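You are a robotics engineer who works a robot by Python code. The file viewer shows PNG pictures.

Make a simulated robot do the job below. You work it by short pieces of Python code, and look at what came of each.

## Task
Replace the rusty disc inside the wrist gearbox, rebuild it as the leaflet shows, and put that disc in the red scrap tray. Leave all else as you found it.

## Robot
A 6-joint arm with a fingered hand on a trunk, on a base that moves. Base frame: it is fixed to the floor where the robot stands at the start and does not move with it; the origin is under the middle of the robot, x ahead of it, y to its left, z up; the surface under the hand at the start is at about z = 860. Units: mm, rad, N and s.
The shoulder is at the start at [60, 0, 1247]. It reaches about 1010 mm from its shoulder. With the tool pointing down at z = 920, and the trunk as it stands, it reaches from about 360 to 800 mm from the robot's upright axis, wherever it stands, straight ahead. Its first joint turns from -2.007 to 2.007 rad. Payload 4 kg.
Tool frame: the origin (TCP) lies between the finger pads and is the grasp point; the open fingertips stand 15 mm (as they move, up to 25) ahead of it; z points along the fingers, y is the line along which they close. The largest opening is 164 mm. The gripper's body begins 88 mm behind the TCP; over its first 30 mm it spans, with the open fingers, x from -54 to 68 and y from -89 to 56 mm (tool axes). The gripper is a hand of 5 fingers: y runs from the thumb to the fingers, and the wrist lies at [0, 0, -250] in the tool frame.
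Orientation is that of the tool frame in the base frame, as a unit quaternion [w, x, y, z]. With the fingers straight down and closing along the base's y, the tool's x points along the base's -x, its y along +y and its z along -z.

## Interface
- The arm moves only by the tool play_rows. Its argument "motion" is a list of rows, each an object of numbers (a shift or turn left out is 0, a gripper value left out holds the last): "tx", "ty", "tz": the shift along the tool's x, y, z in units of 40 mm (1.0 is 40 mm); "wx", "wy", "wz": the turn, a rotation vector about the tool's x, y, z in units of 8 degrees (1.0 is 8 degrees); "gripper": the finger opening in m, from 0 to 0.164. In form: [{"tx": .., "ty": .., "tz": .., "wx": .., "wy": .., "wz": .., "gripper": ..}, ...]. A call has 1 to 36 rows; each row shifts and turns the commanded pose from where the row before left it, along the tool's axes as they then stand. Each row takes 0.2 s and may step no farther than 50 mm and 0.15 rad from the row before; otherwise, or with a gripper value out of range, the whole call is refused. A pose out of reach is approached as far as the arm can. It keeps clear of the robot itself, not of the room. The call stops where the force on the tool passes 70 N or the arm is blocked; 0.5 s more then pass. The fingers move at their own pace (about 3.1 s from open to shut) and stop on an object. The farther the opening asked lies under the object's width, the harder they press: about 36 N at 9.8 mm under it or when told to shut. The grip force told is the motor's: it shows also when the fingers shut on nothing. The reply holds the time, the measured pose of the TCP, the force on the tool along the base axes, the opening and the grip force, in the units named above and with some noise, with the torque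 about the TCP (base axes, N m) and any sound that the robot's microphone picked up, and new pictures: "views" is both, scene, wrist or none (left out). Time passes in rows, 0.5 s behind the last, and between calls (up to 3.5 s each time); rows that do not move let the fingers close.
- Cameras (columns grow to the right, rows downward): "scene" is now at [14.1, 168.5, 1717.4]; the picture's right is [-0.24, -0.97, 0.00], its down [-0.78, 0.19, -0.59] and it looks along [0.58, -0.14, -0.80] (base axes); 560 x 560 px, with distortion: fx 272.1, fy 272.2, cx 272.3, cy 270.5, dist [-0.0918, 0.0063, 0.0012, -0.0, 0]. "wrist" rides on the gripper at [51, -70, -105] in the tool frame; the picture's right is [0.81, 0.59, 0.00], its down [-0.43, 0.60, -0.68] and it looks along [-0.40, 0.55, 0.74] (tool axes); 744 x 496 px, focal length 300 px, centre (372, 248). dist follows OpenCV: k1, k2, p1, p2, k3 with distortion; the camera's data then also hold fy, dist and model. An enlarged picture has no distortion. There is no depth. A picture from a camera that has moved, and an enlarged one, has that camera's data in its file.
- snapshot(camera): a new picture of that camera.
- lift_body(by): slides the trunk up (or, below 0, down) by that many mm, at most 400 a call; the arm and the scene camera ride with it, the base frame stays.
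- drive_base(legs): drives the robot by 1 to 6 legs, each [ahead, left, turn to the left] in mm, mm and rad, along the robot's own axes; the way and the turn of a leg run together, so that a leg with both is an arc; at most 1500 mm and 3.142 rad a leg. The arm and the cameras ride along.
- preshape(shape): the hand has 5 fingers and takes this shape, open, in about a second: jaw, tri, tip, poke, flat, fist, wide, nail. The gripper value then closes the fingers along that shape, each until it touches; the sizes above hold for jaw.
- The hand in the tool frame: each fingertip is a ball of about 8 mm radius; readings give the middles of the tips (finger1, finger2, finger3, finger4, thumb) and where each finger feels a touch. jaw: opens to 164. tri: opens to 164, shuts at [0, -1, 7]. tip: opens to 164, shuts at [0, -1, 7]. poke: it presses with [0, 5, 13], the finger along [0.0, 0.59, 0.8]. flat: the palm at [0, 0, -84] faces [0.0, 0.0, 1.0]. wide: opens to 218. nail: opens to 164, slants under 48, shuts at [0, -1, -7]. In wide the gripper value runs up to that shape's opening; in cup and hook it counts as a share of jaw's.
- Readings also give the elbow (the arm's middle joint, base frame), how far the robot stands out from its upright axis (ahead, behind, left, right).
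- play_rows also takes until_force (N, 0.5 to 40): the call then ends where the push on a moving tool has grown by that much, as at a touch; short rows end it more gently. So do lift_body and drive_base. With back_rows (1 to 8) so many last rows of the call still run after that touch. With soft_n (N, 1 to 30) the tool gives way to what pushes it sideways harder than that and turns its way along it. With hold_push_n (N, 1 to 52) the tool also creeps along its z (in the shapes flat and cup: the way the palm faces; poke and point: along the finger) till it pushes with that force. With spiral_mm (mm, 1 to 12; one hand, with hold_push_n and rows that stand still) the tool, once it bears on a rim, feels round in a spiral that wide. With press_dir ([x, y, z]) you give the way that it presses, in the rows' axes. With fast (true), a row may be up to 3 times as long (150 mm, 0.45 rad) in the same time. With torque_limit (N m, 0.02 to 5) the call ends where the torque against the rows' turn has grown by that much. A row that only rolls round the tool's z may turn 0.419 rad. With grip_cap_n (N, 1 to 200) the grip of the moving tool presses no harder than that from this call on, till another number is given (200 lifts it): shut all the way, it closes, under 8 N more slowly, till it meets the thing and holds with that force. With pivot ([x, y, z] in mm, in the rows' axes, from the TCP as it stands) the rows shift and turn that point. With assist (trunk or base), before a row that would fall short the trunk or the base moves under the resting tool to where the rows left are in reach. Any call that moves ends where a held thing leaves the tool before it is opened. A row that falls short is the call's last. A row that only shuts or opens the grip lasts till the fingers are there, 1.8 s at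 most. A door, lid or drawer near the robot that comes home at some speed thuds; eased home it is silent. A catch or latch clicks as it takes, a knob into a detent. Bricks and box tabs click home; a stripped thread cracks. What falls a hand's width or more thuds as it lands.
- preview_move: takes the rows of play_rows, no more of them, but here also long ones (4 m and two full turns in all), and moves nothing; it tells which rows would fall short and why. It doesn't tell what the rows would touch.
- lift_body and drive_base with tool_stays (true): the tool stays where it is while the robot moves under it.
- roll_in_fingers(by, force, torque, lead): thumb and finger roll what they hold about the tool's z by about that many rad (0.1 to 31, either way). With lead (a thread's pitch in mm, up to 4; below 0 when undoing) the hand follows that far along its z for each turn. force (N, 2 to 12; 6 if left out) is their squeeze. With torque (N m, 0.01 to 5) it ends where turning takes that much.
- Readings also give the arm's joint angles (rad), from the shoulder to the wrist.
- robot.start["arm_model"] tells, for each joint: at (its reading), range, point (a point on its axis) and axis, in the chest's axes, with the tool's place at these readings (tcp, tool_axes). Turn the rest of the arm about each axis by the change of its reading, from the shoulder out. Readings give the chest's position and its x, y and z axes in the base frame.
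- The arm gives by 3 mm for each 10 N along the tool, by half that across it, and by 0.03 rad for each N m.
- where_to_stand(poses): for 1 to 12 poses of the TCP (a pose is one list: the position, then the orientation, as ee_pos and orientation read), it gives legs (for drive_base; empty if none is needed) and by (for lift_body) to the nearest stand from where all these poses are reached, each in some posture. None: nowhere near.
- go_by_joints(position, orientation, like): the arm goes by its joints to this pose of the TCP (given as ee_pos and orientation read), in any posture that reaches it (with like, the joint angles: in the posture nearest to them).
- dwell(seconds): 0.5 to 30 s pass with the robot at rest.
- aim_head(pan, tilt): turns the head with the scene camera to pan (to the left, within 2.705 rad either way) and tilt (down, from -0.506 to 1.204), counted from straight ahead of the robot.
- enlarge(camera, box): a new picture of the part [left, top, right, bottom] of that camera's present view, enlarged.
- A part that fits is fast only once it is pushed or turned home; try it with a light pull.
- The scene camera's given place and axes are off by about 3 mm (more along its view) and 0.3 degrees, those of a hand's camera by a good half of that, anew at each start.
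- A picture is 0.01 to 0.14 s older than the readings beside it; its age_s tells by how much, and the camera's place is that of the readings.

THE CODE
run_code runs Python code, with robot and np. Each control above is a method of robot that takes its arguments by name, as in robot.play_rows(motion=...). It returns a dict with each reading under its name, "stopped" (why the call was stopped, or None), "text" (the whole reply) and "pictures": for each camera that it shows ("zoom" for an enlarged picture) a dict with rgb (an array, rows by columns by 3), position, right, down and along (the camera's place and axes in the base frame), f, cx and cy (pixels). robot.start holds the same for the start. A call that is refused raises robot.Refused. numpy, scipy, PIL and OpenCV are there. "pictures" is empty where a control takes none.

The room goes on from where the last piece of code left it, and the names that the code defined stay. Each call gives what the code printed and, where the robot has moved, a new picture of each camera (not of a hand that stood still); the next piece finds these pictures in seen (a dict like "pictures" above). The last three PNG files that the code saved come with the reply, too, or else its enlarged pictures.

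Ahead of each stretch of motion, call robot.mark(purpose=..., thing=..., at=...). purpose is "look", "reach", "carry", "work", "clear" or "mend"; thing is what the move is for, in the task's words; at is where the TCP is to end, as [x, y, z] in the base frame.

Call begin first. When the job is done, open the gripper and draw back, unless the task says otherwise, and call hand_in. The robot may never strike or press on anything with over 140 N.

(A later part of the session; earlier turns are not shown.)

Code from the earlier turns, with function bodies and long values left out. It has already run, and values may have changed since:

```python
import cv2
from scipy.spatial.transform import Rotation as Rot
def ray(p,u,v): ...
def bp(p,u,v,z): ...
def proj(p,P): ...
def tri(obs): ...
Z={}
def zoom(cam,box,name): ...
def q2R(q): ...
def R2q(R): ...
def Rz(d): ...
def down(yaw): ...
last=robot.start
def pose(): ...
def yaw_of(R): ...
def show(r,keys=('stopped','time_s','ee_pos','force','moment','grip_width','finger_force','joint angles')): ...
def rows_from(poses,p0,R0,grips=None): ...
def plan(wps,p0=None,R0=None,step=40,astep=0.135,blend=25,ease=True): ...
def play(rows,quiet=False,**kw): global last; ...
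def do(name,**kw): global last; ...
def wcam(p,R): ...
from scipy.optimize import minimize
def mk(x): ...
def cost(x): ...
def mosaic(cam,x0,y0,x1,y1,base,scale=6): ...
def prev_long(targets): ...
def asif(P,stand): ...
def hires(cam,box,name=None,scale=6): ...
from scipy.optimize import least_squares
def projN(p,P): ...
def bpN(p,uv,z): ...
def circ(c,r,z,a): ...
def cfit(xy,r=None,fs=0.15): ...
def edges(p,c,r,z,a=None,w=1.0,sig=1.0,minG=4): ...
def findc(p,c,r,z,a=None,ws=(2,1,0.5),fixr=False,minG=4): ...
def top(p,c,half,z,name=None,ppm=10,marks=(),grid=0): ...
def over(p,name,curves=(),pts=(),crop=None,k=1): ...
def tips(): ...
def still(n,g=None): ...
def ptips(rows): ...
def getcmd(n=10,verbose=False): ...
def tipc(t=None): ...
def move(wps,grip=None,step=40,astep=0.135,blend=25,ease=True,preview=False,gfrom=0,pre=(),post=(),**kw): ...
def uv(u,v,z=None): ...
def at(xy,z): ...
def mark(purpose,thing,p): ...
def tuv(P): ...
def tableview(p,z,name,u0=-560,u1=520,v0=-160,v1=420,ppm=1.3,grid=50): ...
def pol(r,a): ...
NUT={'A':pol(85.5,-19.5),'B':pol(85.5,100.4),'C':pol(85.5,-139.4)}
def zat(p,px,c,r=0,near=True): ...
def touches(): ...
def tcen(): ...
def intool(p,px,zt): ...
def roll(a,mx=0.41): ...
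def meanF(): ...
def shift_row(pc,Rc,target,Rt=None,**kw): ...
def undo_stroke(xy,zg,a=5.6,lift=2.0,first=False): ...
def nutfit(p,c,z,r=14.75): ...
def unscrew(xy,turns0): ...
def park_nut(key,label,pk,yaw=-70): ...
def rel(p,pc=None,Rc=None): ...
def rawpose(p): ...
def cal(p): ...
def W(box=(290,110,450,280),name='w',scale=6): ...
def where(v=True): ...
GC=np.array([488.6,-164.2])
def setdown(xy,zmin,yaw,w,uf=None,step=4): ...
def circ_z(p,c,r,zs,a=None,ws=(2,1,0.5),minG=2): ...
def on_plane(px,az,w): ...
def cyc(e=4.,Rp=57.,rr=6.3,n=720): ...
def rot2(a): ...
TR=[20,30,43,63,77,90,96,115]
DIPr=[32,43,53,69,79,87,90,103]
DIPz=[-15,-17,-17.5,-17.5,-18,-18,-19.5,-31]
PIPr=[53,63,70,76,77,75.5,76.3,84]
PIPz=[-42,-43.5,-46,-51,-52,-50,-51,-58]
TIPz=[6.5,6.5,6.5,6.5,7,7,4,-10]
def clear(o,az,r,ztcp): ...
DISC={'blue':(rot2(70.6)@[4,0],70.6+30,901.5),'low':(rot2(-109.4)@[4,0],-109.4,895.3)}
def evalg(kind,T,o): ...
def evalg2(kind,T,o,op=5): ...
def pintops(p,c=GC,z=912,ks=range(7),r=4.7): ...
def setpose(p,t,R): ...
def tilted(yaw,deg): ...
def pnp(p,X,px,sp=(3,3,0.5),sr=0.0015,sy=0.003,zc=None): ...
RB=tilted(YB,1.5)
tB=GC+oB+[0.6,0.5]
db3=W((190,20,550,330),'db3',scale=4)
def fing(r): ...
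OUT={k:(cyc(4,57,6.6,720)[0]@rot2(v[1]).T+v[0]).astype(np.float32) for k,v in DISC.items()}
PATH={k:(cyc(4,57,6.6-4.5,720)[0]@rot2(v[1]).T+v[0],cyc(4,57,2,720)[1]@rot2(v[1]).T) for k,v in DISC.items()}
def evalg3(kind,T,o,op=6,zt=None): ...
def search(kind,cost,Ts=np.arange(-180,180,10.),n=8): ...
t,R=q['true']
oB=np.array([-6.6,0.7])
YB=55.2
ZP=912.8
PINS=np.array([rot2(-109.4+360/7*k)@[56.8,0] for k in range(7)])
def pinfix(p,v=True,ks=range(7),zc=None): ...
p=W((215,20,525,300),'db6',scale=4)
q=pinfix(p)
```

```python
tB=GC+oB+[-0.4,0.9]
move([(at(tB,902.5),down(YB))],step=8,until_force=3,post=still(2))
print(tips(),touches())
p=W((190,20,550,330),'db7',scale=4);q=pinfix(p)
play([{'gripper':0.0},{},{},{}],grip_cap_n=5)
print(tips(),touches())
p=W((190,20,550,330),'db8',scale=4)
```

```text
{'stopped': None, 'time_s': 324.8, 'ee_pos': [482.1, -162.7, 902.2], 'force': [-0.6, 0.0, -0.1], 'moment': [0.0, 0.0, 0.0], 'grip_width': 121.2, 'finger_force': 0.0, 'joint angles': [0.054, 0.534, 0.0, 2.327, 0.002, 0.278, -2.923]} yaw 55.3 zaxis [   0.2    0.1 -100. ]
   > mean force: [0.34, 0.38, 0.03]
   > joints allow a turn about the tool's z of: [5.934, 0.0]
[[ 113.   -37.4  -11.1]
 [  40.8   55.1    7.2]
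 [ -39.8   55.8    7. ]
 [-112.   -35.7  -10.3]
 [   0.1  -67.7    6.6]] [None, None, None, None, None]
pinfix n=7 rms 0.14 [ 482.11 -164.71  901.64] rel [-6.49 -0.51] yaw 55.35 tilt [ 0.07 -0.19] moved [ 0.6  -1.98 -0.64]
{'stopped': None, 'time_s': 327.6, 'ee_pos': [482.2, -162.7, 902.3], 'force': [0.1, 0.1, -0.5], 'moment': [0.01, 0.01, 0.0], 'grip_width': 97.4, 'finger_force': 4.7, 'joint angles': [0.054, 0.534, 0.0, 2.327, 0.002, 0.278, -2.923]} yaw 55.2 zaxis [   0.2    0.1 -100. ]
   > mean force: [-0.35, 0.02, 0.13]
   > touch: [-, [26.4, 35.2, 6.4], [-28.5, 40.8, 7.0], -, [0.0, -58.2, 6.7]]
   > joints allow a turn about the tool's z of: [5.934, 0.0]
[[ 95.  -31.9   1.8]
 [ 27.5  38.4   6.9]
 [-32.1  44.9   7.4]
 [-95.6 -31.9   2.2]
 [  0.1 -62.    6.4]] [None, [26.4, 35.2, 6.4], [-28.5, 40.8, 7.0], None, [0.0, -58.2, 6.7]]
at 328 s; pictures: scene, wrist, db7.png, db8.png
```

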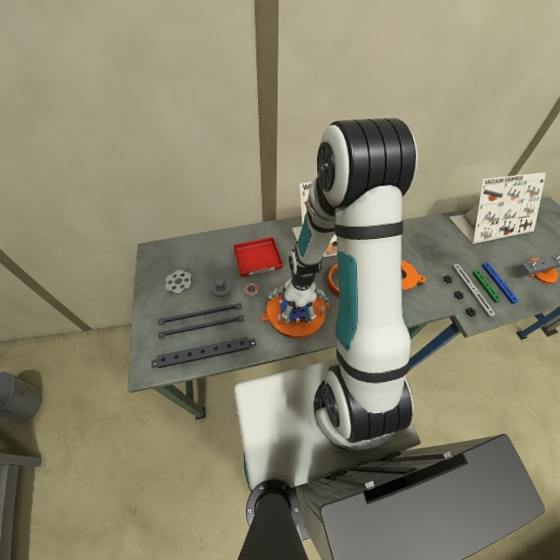

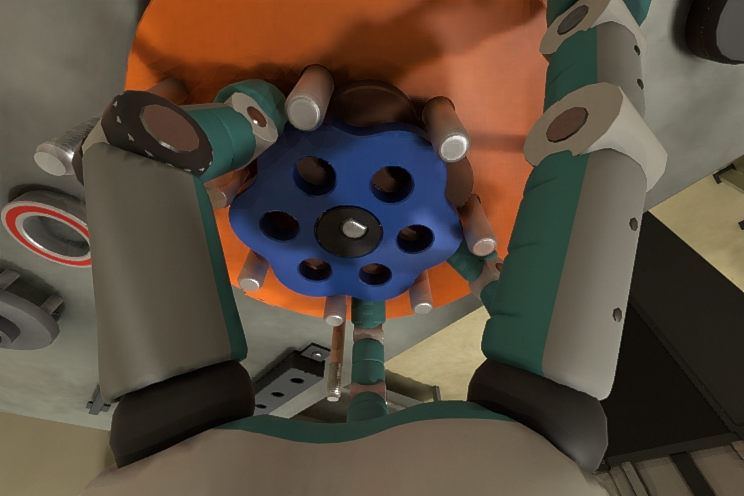

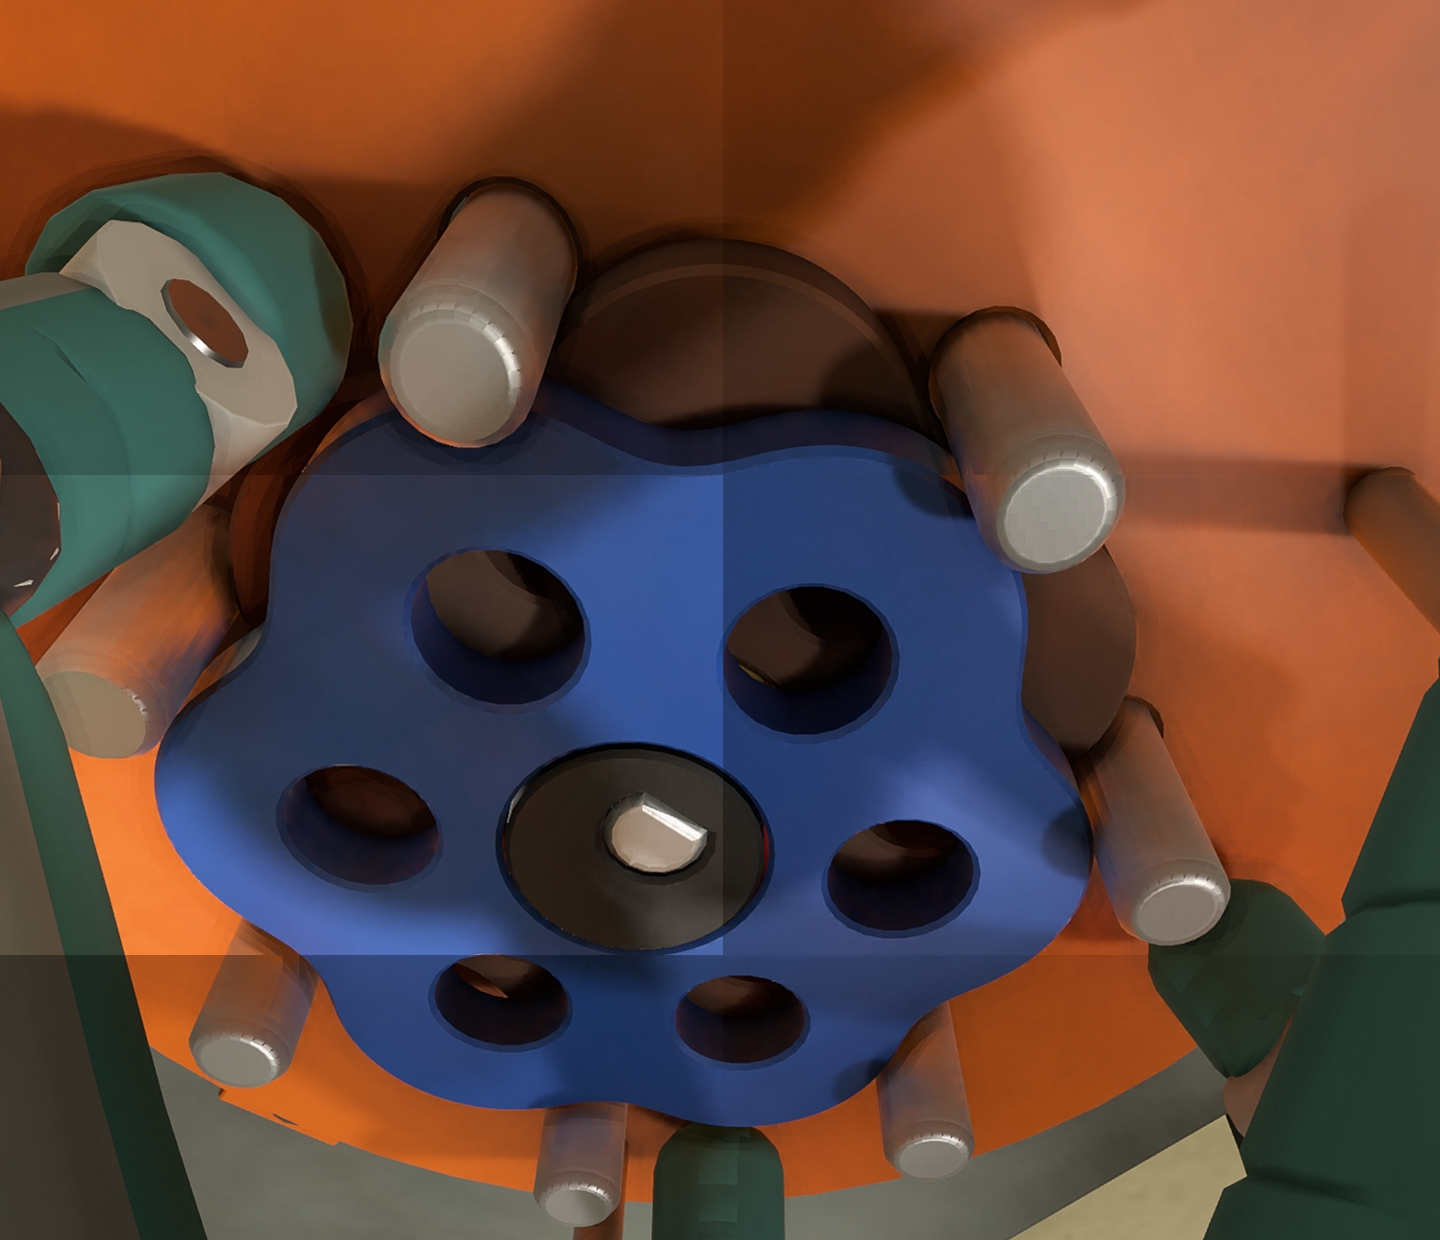

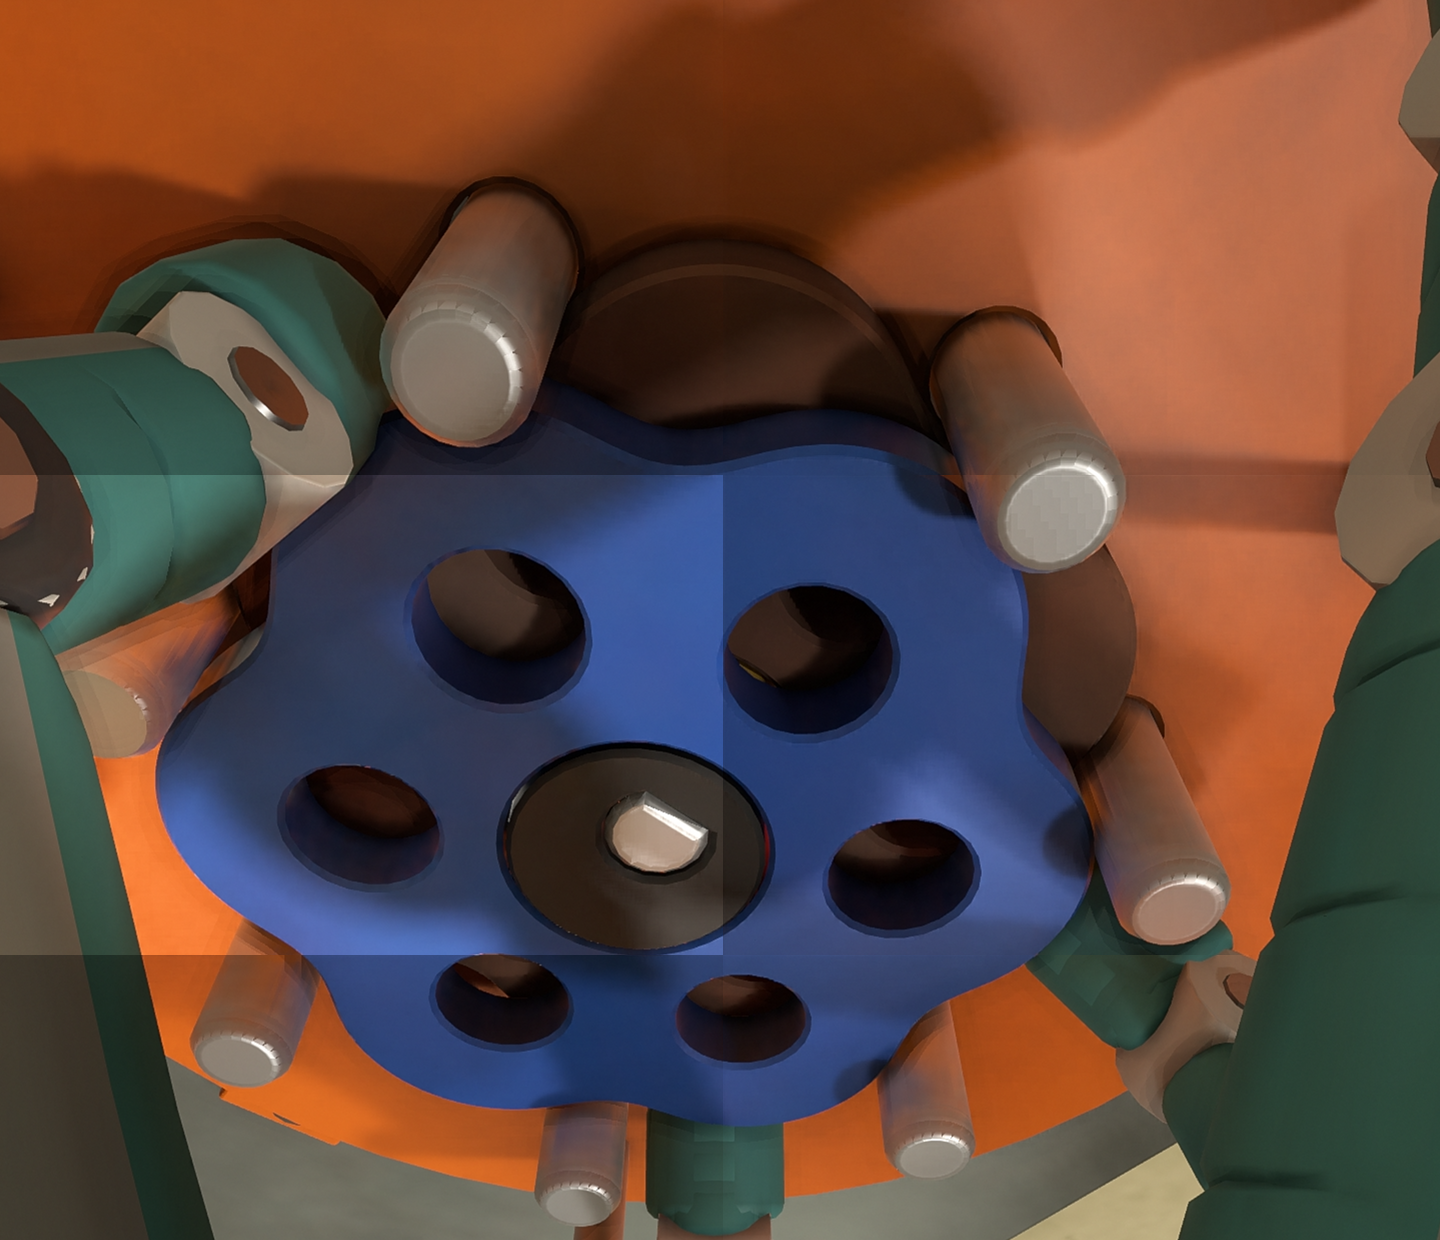

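```python
mark('carry','blue disc',at(uv(335,41),885))
move([(at(tB,908),down(YB))],step=2,post=still(2),grip_cap_n=6)
print(tips(),touches())
p=W((190,20,550,330),'db9',scale=4)
```

```text
{'stopped': None, 'time_s': 328.9, 'ee_pos': [481.5, -163.3, 906.4], 'force': [1.8, 0.2, -3.3], 'moment': [-0.02, -0.05, 0.02], 'grip_width': 93.3, 'finger_force': 5.8, 'joint angles': [0.052, 0.518, 0.0, 2.334, 0.002, 0.286, -2.92]} yaw 55.2 zaxis [   0.3   -0.1 -100. ]
   > mean force: [0.03, 0.12, -3.23]
   > touch: [-, [25.7, 35.7, 5.8], [-28.7, 39.9, 6.3], -, [-0.3, -57.5, 6.0]]
   > joints allow a turn about the tool's z of: [5.934, 0.0]
[[ 89.  -28.9   5.3]
 [ 27.9  38.1   6.4]
 [-30.5  42.3   6. ]
 [-88.9 -29.2   5.1]
 [  0.  -60.3   5.8]] [None, [25.7, 35.7, 5.8], [-28.7, 39.9, 6.3], None, [-0.3, -57.5, 6.0]]
at 329 s; pictures: scene, wrist, db9.png
```

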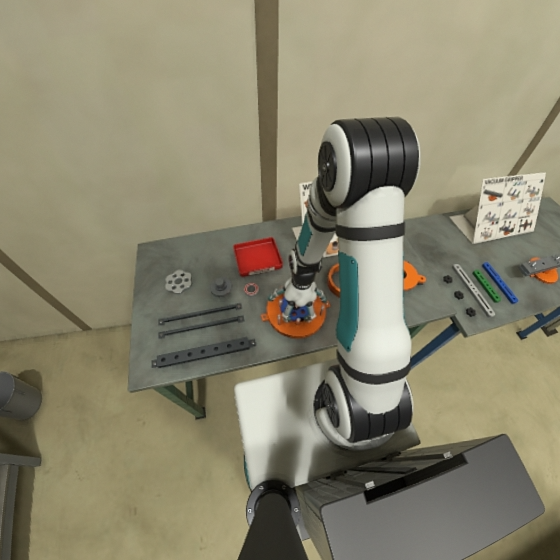

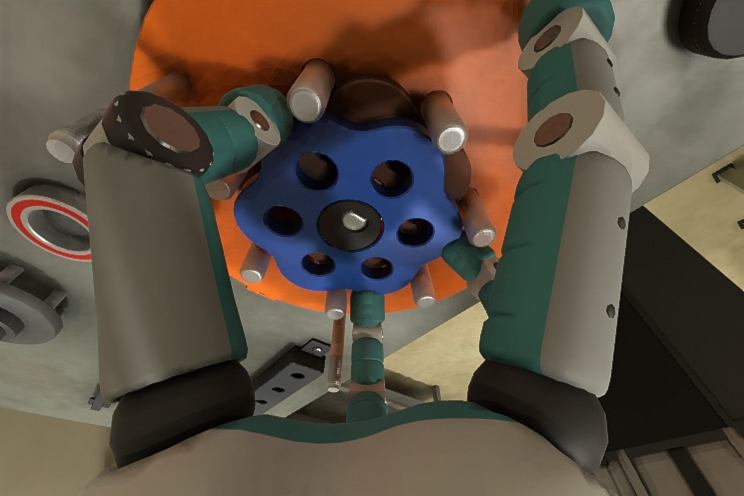

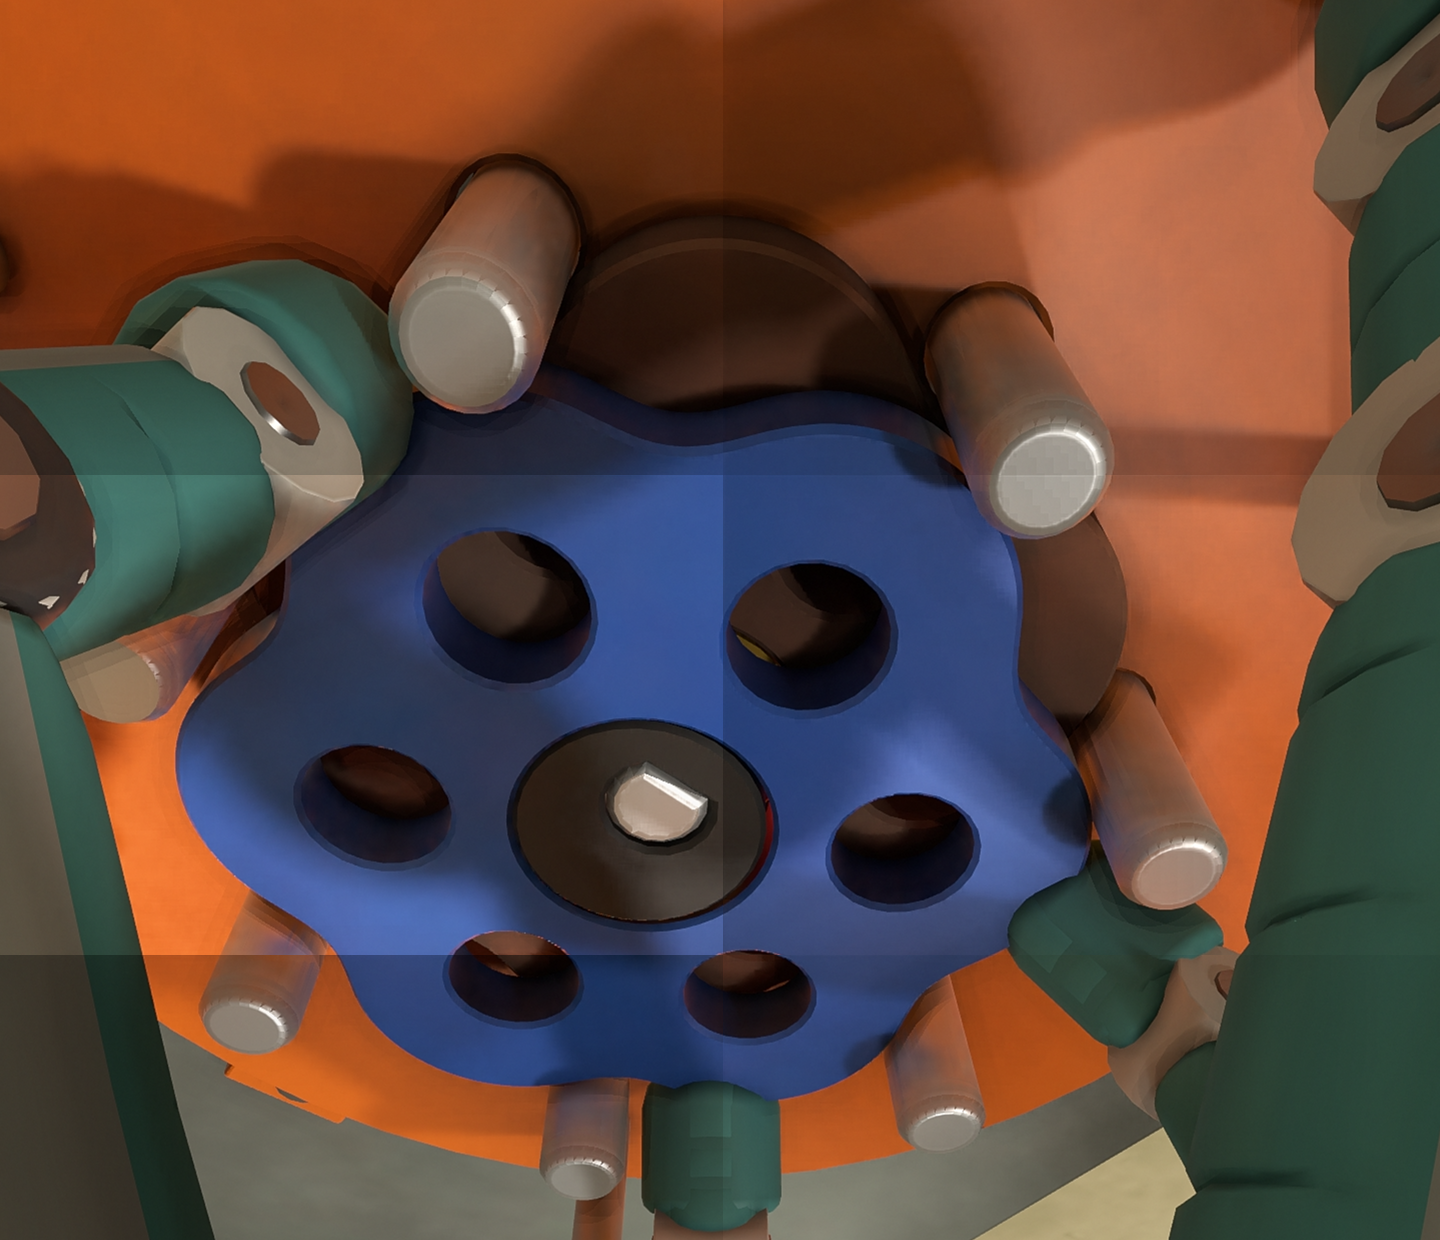

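```python
mark('mend','blue disc',at(tB,901))
play([{'gripper':0.118}],quiet=True)
move([(at(tB,901),down(YB))],step=3,post=[{'gripper':0.0},{},{},{}],grip_cap_n=14)
print(tips(),touches())
p=W((190,20,550,330),'db10',scale=4)
mark('carry','blue disc',at(uv(335,41),885))
move([(at(tB,908),down(YB))],step=2,post=still(2))
print(tips(),touches())
p=W((190,20,550,330),'db11',scale=4)
```

```text
{'stopped': None, 'time_s': 334.4, 'ee_pos': [480.9, -161.8, 901.4], 'force': [2.2, -0.5, 0.6], 'moment': [-0.04, -0.01, -0.06], 'grip_width': 95.7, 'finger_force': 14.1, 'joint angles': [0.054, 0.536, 0.0, 2.328, 0.003, 0.274, -2.923]} yaw 55.2 zaxis [   0.3   -0.1 -100. ]
   > mean force: [1.27, -0.3, 1.23]
   > touch: [-, [25.4, 35.4, 5.6], [-29.1, 41.2, 6.9], -, [-0.9, -56.7, 6.9]]
   > joints allow a turn about the tool's z of: [5.934, 0.0]
[[ 97.4 -31.5   0.7]
 [ 27.6  38.9   6.2]
 [-31.5  44.    6.2]
 [-90.5 -30.    3.7]
 [ -0.4 -61.    6.5]] [None, [25.4, 35.4, 5.6], [-29.1, 41.2, 6.9], None, [-0.9, -56.7, 6.9]]
{'stopped': None, 'time_s': 335.9, 'ee_pos': [480.5, -162.2, 906.9], 'force': [1.3, -0.6, -5.2], 'moment': [-0.03, 0.04, -0.01], 'grip_width': 92.2, 'finger_force': 14.1, 'joint angles': [0.052, 0.518, 0.0, 2.334, 0.0, 0.288, -2.918]} yaw 55.2 zaxis [   0.2    0.1 -100. ]
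   > mean force: [1.55, -0.62, -5.01]
   > touch: [-, [25.8, 36.1, 5.8], [-29.2, 40.6, 7.4], -, [1.1, -56.3, 6.4]]
   > joints allow a turn about the tool's z of: [5.934, 0.0]
[[ 88.9 -29.1   4.6]
 [ 26.9  38.6   5.9]
 [-30.7  41.8   6.9]
 [-89.  -29.1   5.6]
 [  0.  -59.4   6.3]] [None, [25.8, 36.1, 5.8], [-29.2, 40.6, 7.4], None, [1.1, -56.3, 6.4]]
at 336 s; pictures: scene, wrist, db10.png, db11.png
```

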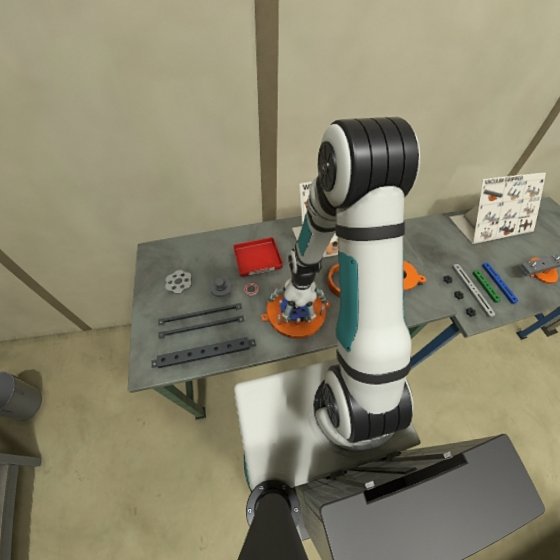

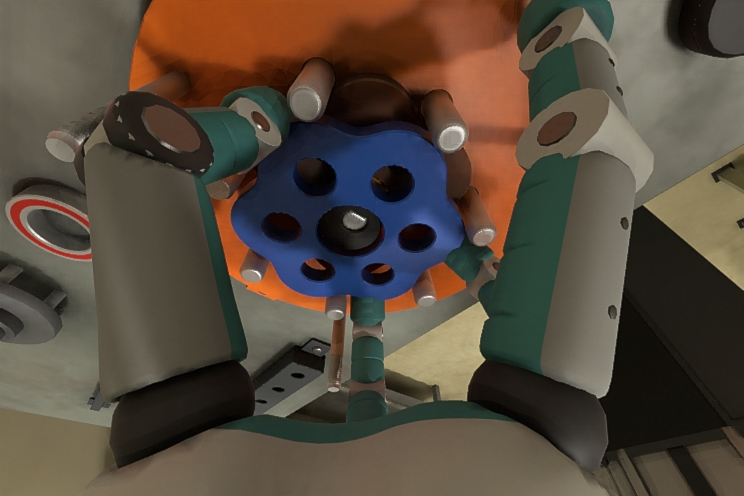

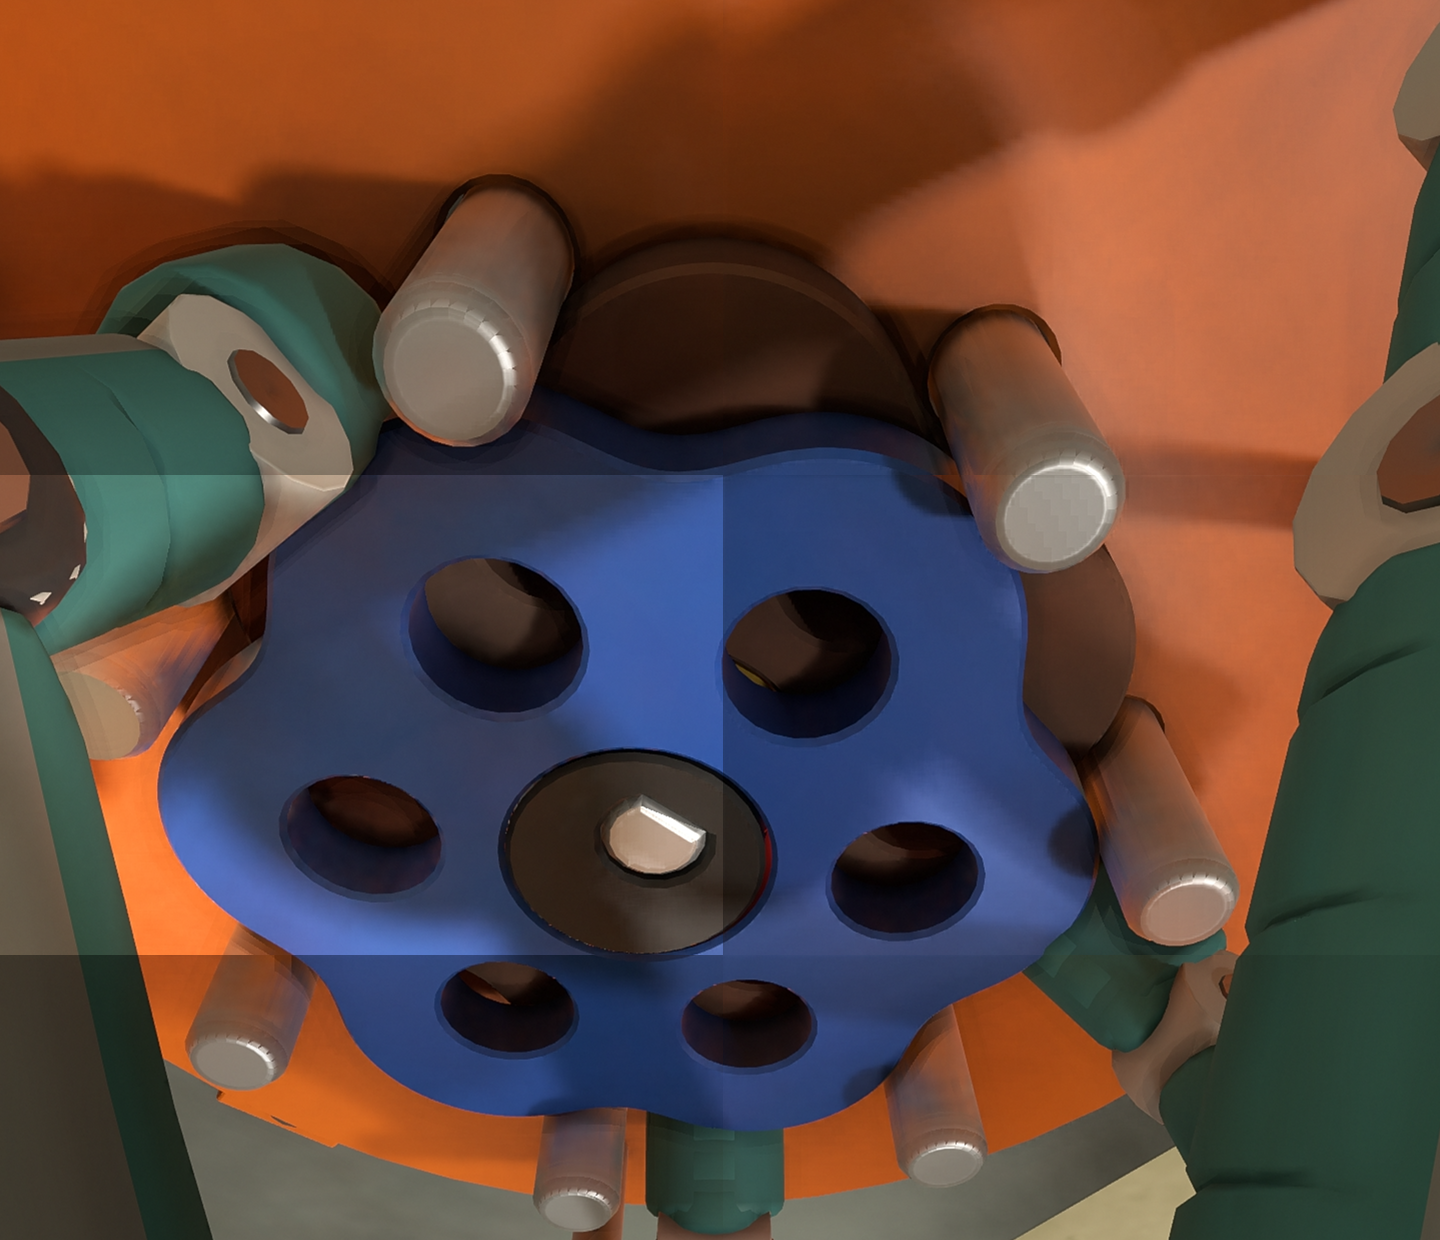

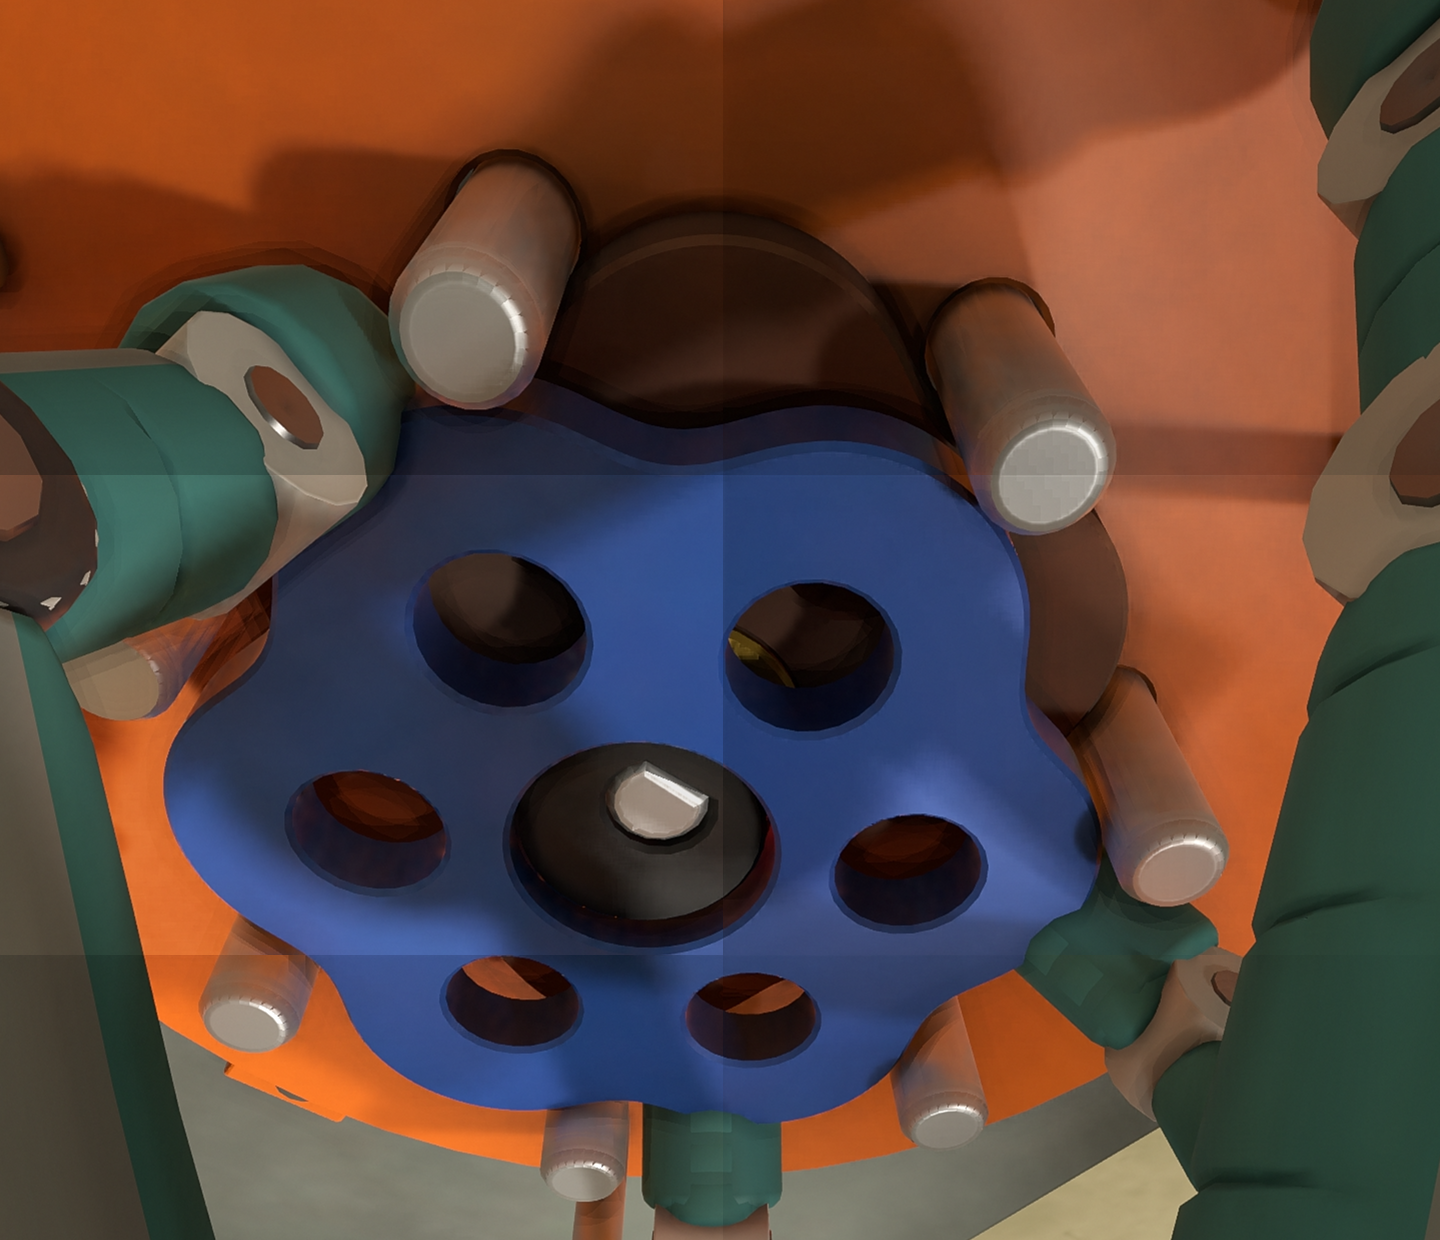

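```python
move([(at(tB+[0.3,-0.1],932),down(YB))],step=5,post=still(2),grip_cap_n=16)
print(tips(),touches())
p=W((190,20,550,330),'db12',scale=4)
zoom('scene',[262,272,332,342],'d2')
```

```text
{'stopped': None, 'time_s': 337.6, 'ee_pos': [483.3, -161.9, 934.0], 'force': [0.2, -0.3, -4.3], 'moment': [-0.05, 0.01, 0.03], 'grip_width': 91.7, 'finger_force': 16.5, 'joint angles': [0.051, 0.44, 0.0, 2.346, 0.0, 0.354, -2.916]} yaw 55.3 zaxis [  -0.1    0.2 -100. ]
   > mean force: [-0.12, 0.19, -4.68]
   > touch: [-, [27.3, 35.5, 5.6], [-28.2, 41.6, 6.3], -, [-0.4, -57.2, 6.2]]
   > joints allow a turn about the tool's z of: [5.934, 0.0]
[[ 88.9 -29.1   4.6]
 [ 28.   38.3   5.7]
 [-30.8  41.8   7.1]
 [-89.  -29.1   5.6]
 [  0.  -59.4   6.3]] [None, [27.3, 35.5, 5.6], [-28.2, 41.6, 6.3], None, [-0.4, -57.2, 6.2]]
at 338 s; pictures: scene, wrist, db12.png, d2.png
```

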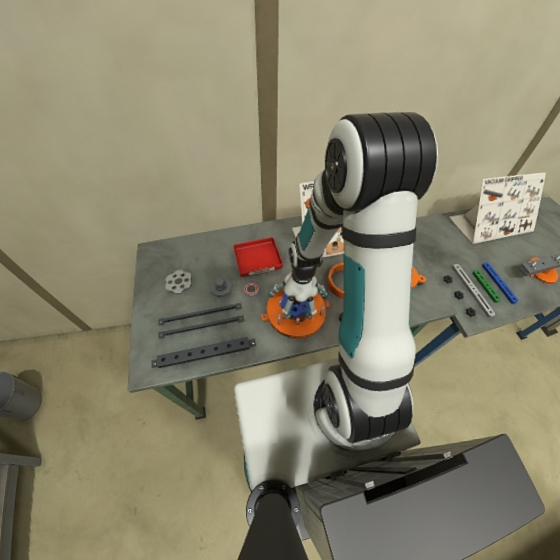

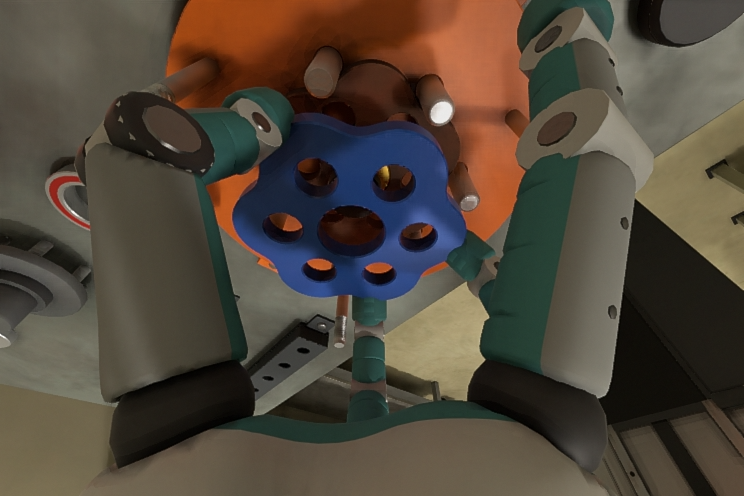

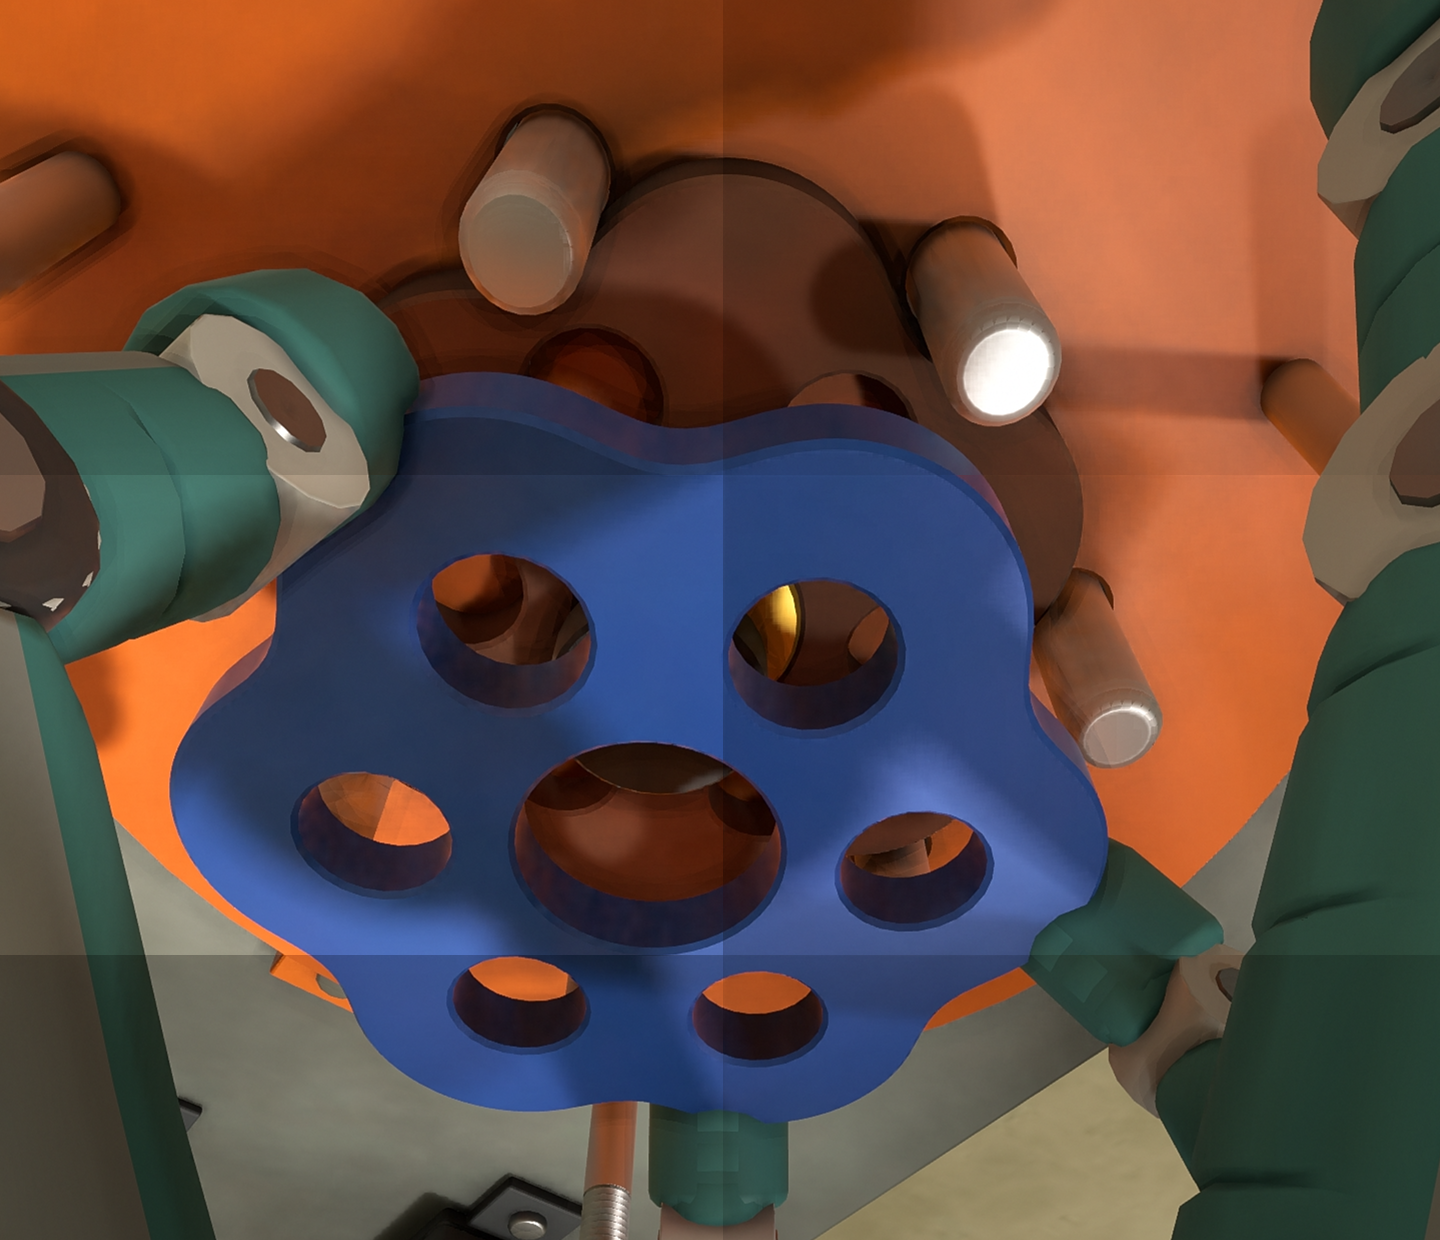

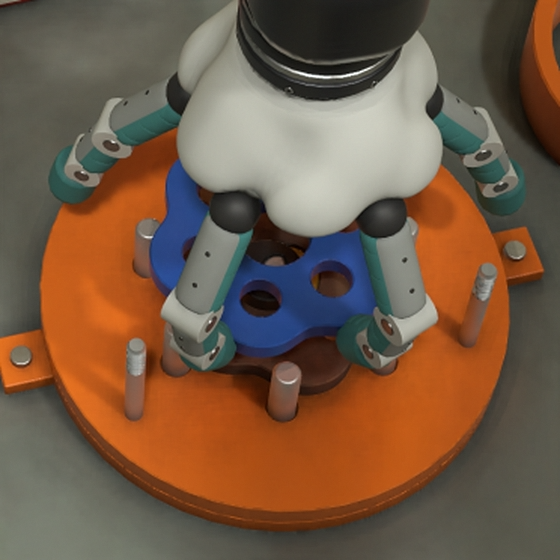

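```python
def toolcam(p):
    """the picture with the camera placed in a frame fixed to the tool (tool z down, yaw 0, TCP at z=900)"""
    return setpose(p,np.array([0,0,900.]),down(0))
RH=31.7
def discfit(p,c0,z0,ph0,free_tilt=True,v=True,r=9.45):
    """holes of a disc -> centre, top height, hole azimuth, tilt"""
    x=np.array([c0[0],c0[1],z0,ph0,0,0.])
    def model(x,k):
        Rr=Rot.from_rotvec([x[4]/100,x[5]/100,0]).as_matrix()
        return x[:3]+Rr@(np.r_[rot2(x[3]+60*k)@[RH,0],0] if k<6 else np.zeros(3)),Rr
    for it,ws in enumerate(((2.5,1.2,0.6),(1.0,0.5),(0.5,0.35))):
        E=[]
        for k in range(7):
            c,_=model(x,k);rr=r if k<6 else 15.55
            try:
                xx,uvv,q=findc(p,c,rr,c[2],a=np.arange(0,360,5.),ws=ws,minG=0.8,fixr=True)
                if q[0]>22: E.append((k,uvv,rr))
            except Exception: pass
        def f(x):
            out=[]
            for k,uvv,rr in E:
                c,Rr=model(x,k);d=p['along']+((uvv[:,0]-p['cx'])/p['f'])[:,None]*p['right']+((uvv[:,1]-p['cy'])/p['f'])[:,None]*p['down']
                n=Rr[:,2];P=p['position']+d*(((c-p['position'])@n)/(d@n))[:,None];out.append(np.linalg.norm(P-c,axis=1)-rr)
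            return np.r_[np.concatenate(out),x[4:]*(0.05 if free_tilt else 30)]
        s=least_squares(f,x,loss='cauchy',f_scale=0.15);x=s.x
    if v: print('disc',x,'n',[(k,len(u)) for k,u,_ in E],'rms %.2f'%np.median(np.abs(s.fun)))
    return x,E
for nm in ('db0','db5','db6','db7'):
    q=pinfix(Z[nm],v=False);x,E=discfit(q,GC+[1.5,4],900,70.6,free_tilt=False);print(nm,x[:2]-GC,q['true'][0][2])
for nm in ('db7','db10','db11','db12'):
    x,E=discfit(toolcam(Z[nm]),(8,-4),898,70.6-55.2)
q=toolcam(Z['db12']);over(q,'o',pts=[u for _,u,_ in E])
```

```text
disc [ 490.59 -159.57  898.92   70.69    0.     -0.  ] n [(0, 61), (1, 63), (2, 71), (3, 72), (4, 57), (5, 59), (6, 71)] rms 0.04
db0 [1.99 4.63] 976.4183239755873
disc [ 490.17 -160.35  899.07   72.3     0.     -0.  ] n [(0, 64), (1, 64), (2, 56), (3, 70), (4, 51), (5, 62), (6, 60)] rms 0.04
db5 [1.57 3.85] 975.2751701528946
disc [ 490.02 -160.67  899.68   72.41    0.     -0.  ] n [(0, 65), (1, 69), (2, 72), (3, 60), (4, 50), (5, 65), (6, 60)] rms 0.05
db6 [1.42 3.53] 930.9286079280503
disc [ 489.9  -160.62  899.93   72.4     0.     -0.  ] n [(0, 65), (1, 61), (2, 68), (3, 53), (4, 63), (5, 65), (6, 64)] rms 0.04
db7 [1.3  3.58] 901.6447999925242
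disc [  7.61  -4.14 898.07  17.33  -1.41   1.86] n [(0, 40), (1, 31), (2, 67), (3, 52), (4, 56), (5, 66), (6, 62)] rms 0.17
disc [  7.73  -3.58 898.92  18.08   0.18  -0.23] n [(0, 67), (1, 63), (2, 66), (3, 57), (4, 65), (5, 63), (6, 60)] rms 0.04
disc [  7.22  -3.52 898.05  18.3   -0.1   -0.23] n [(0, 68), (1, 65), (2, 65), (3, 51), (4, 56), (5, 68), (6, 72)] rms 0.04
disc [  6.7   -3.13 898.02  18.87  -0.2   -0.44] n [(0, 68), (1, 66), (2, 68), (3, 62), (4, 64), (5, 63), (6, 72)] rms 0.04
at 338 s; pictures: o.png
```

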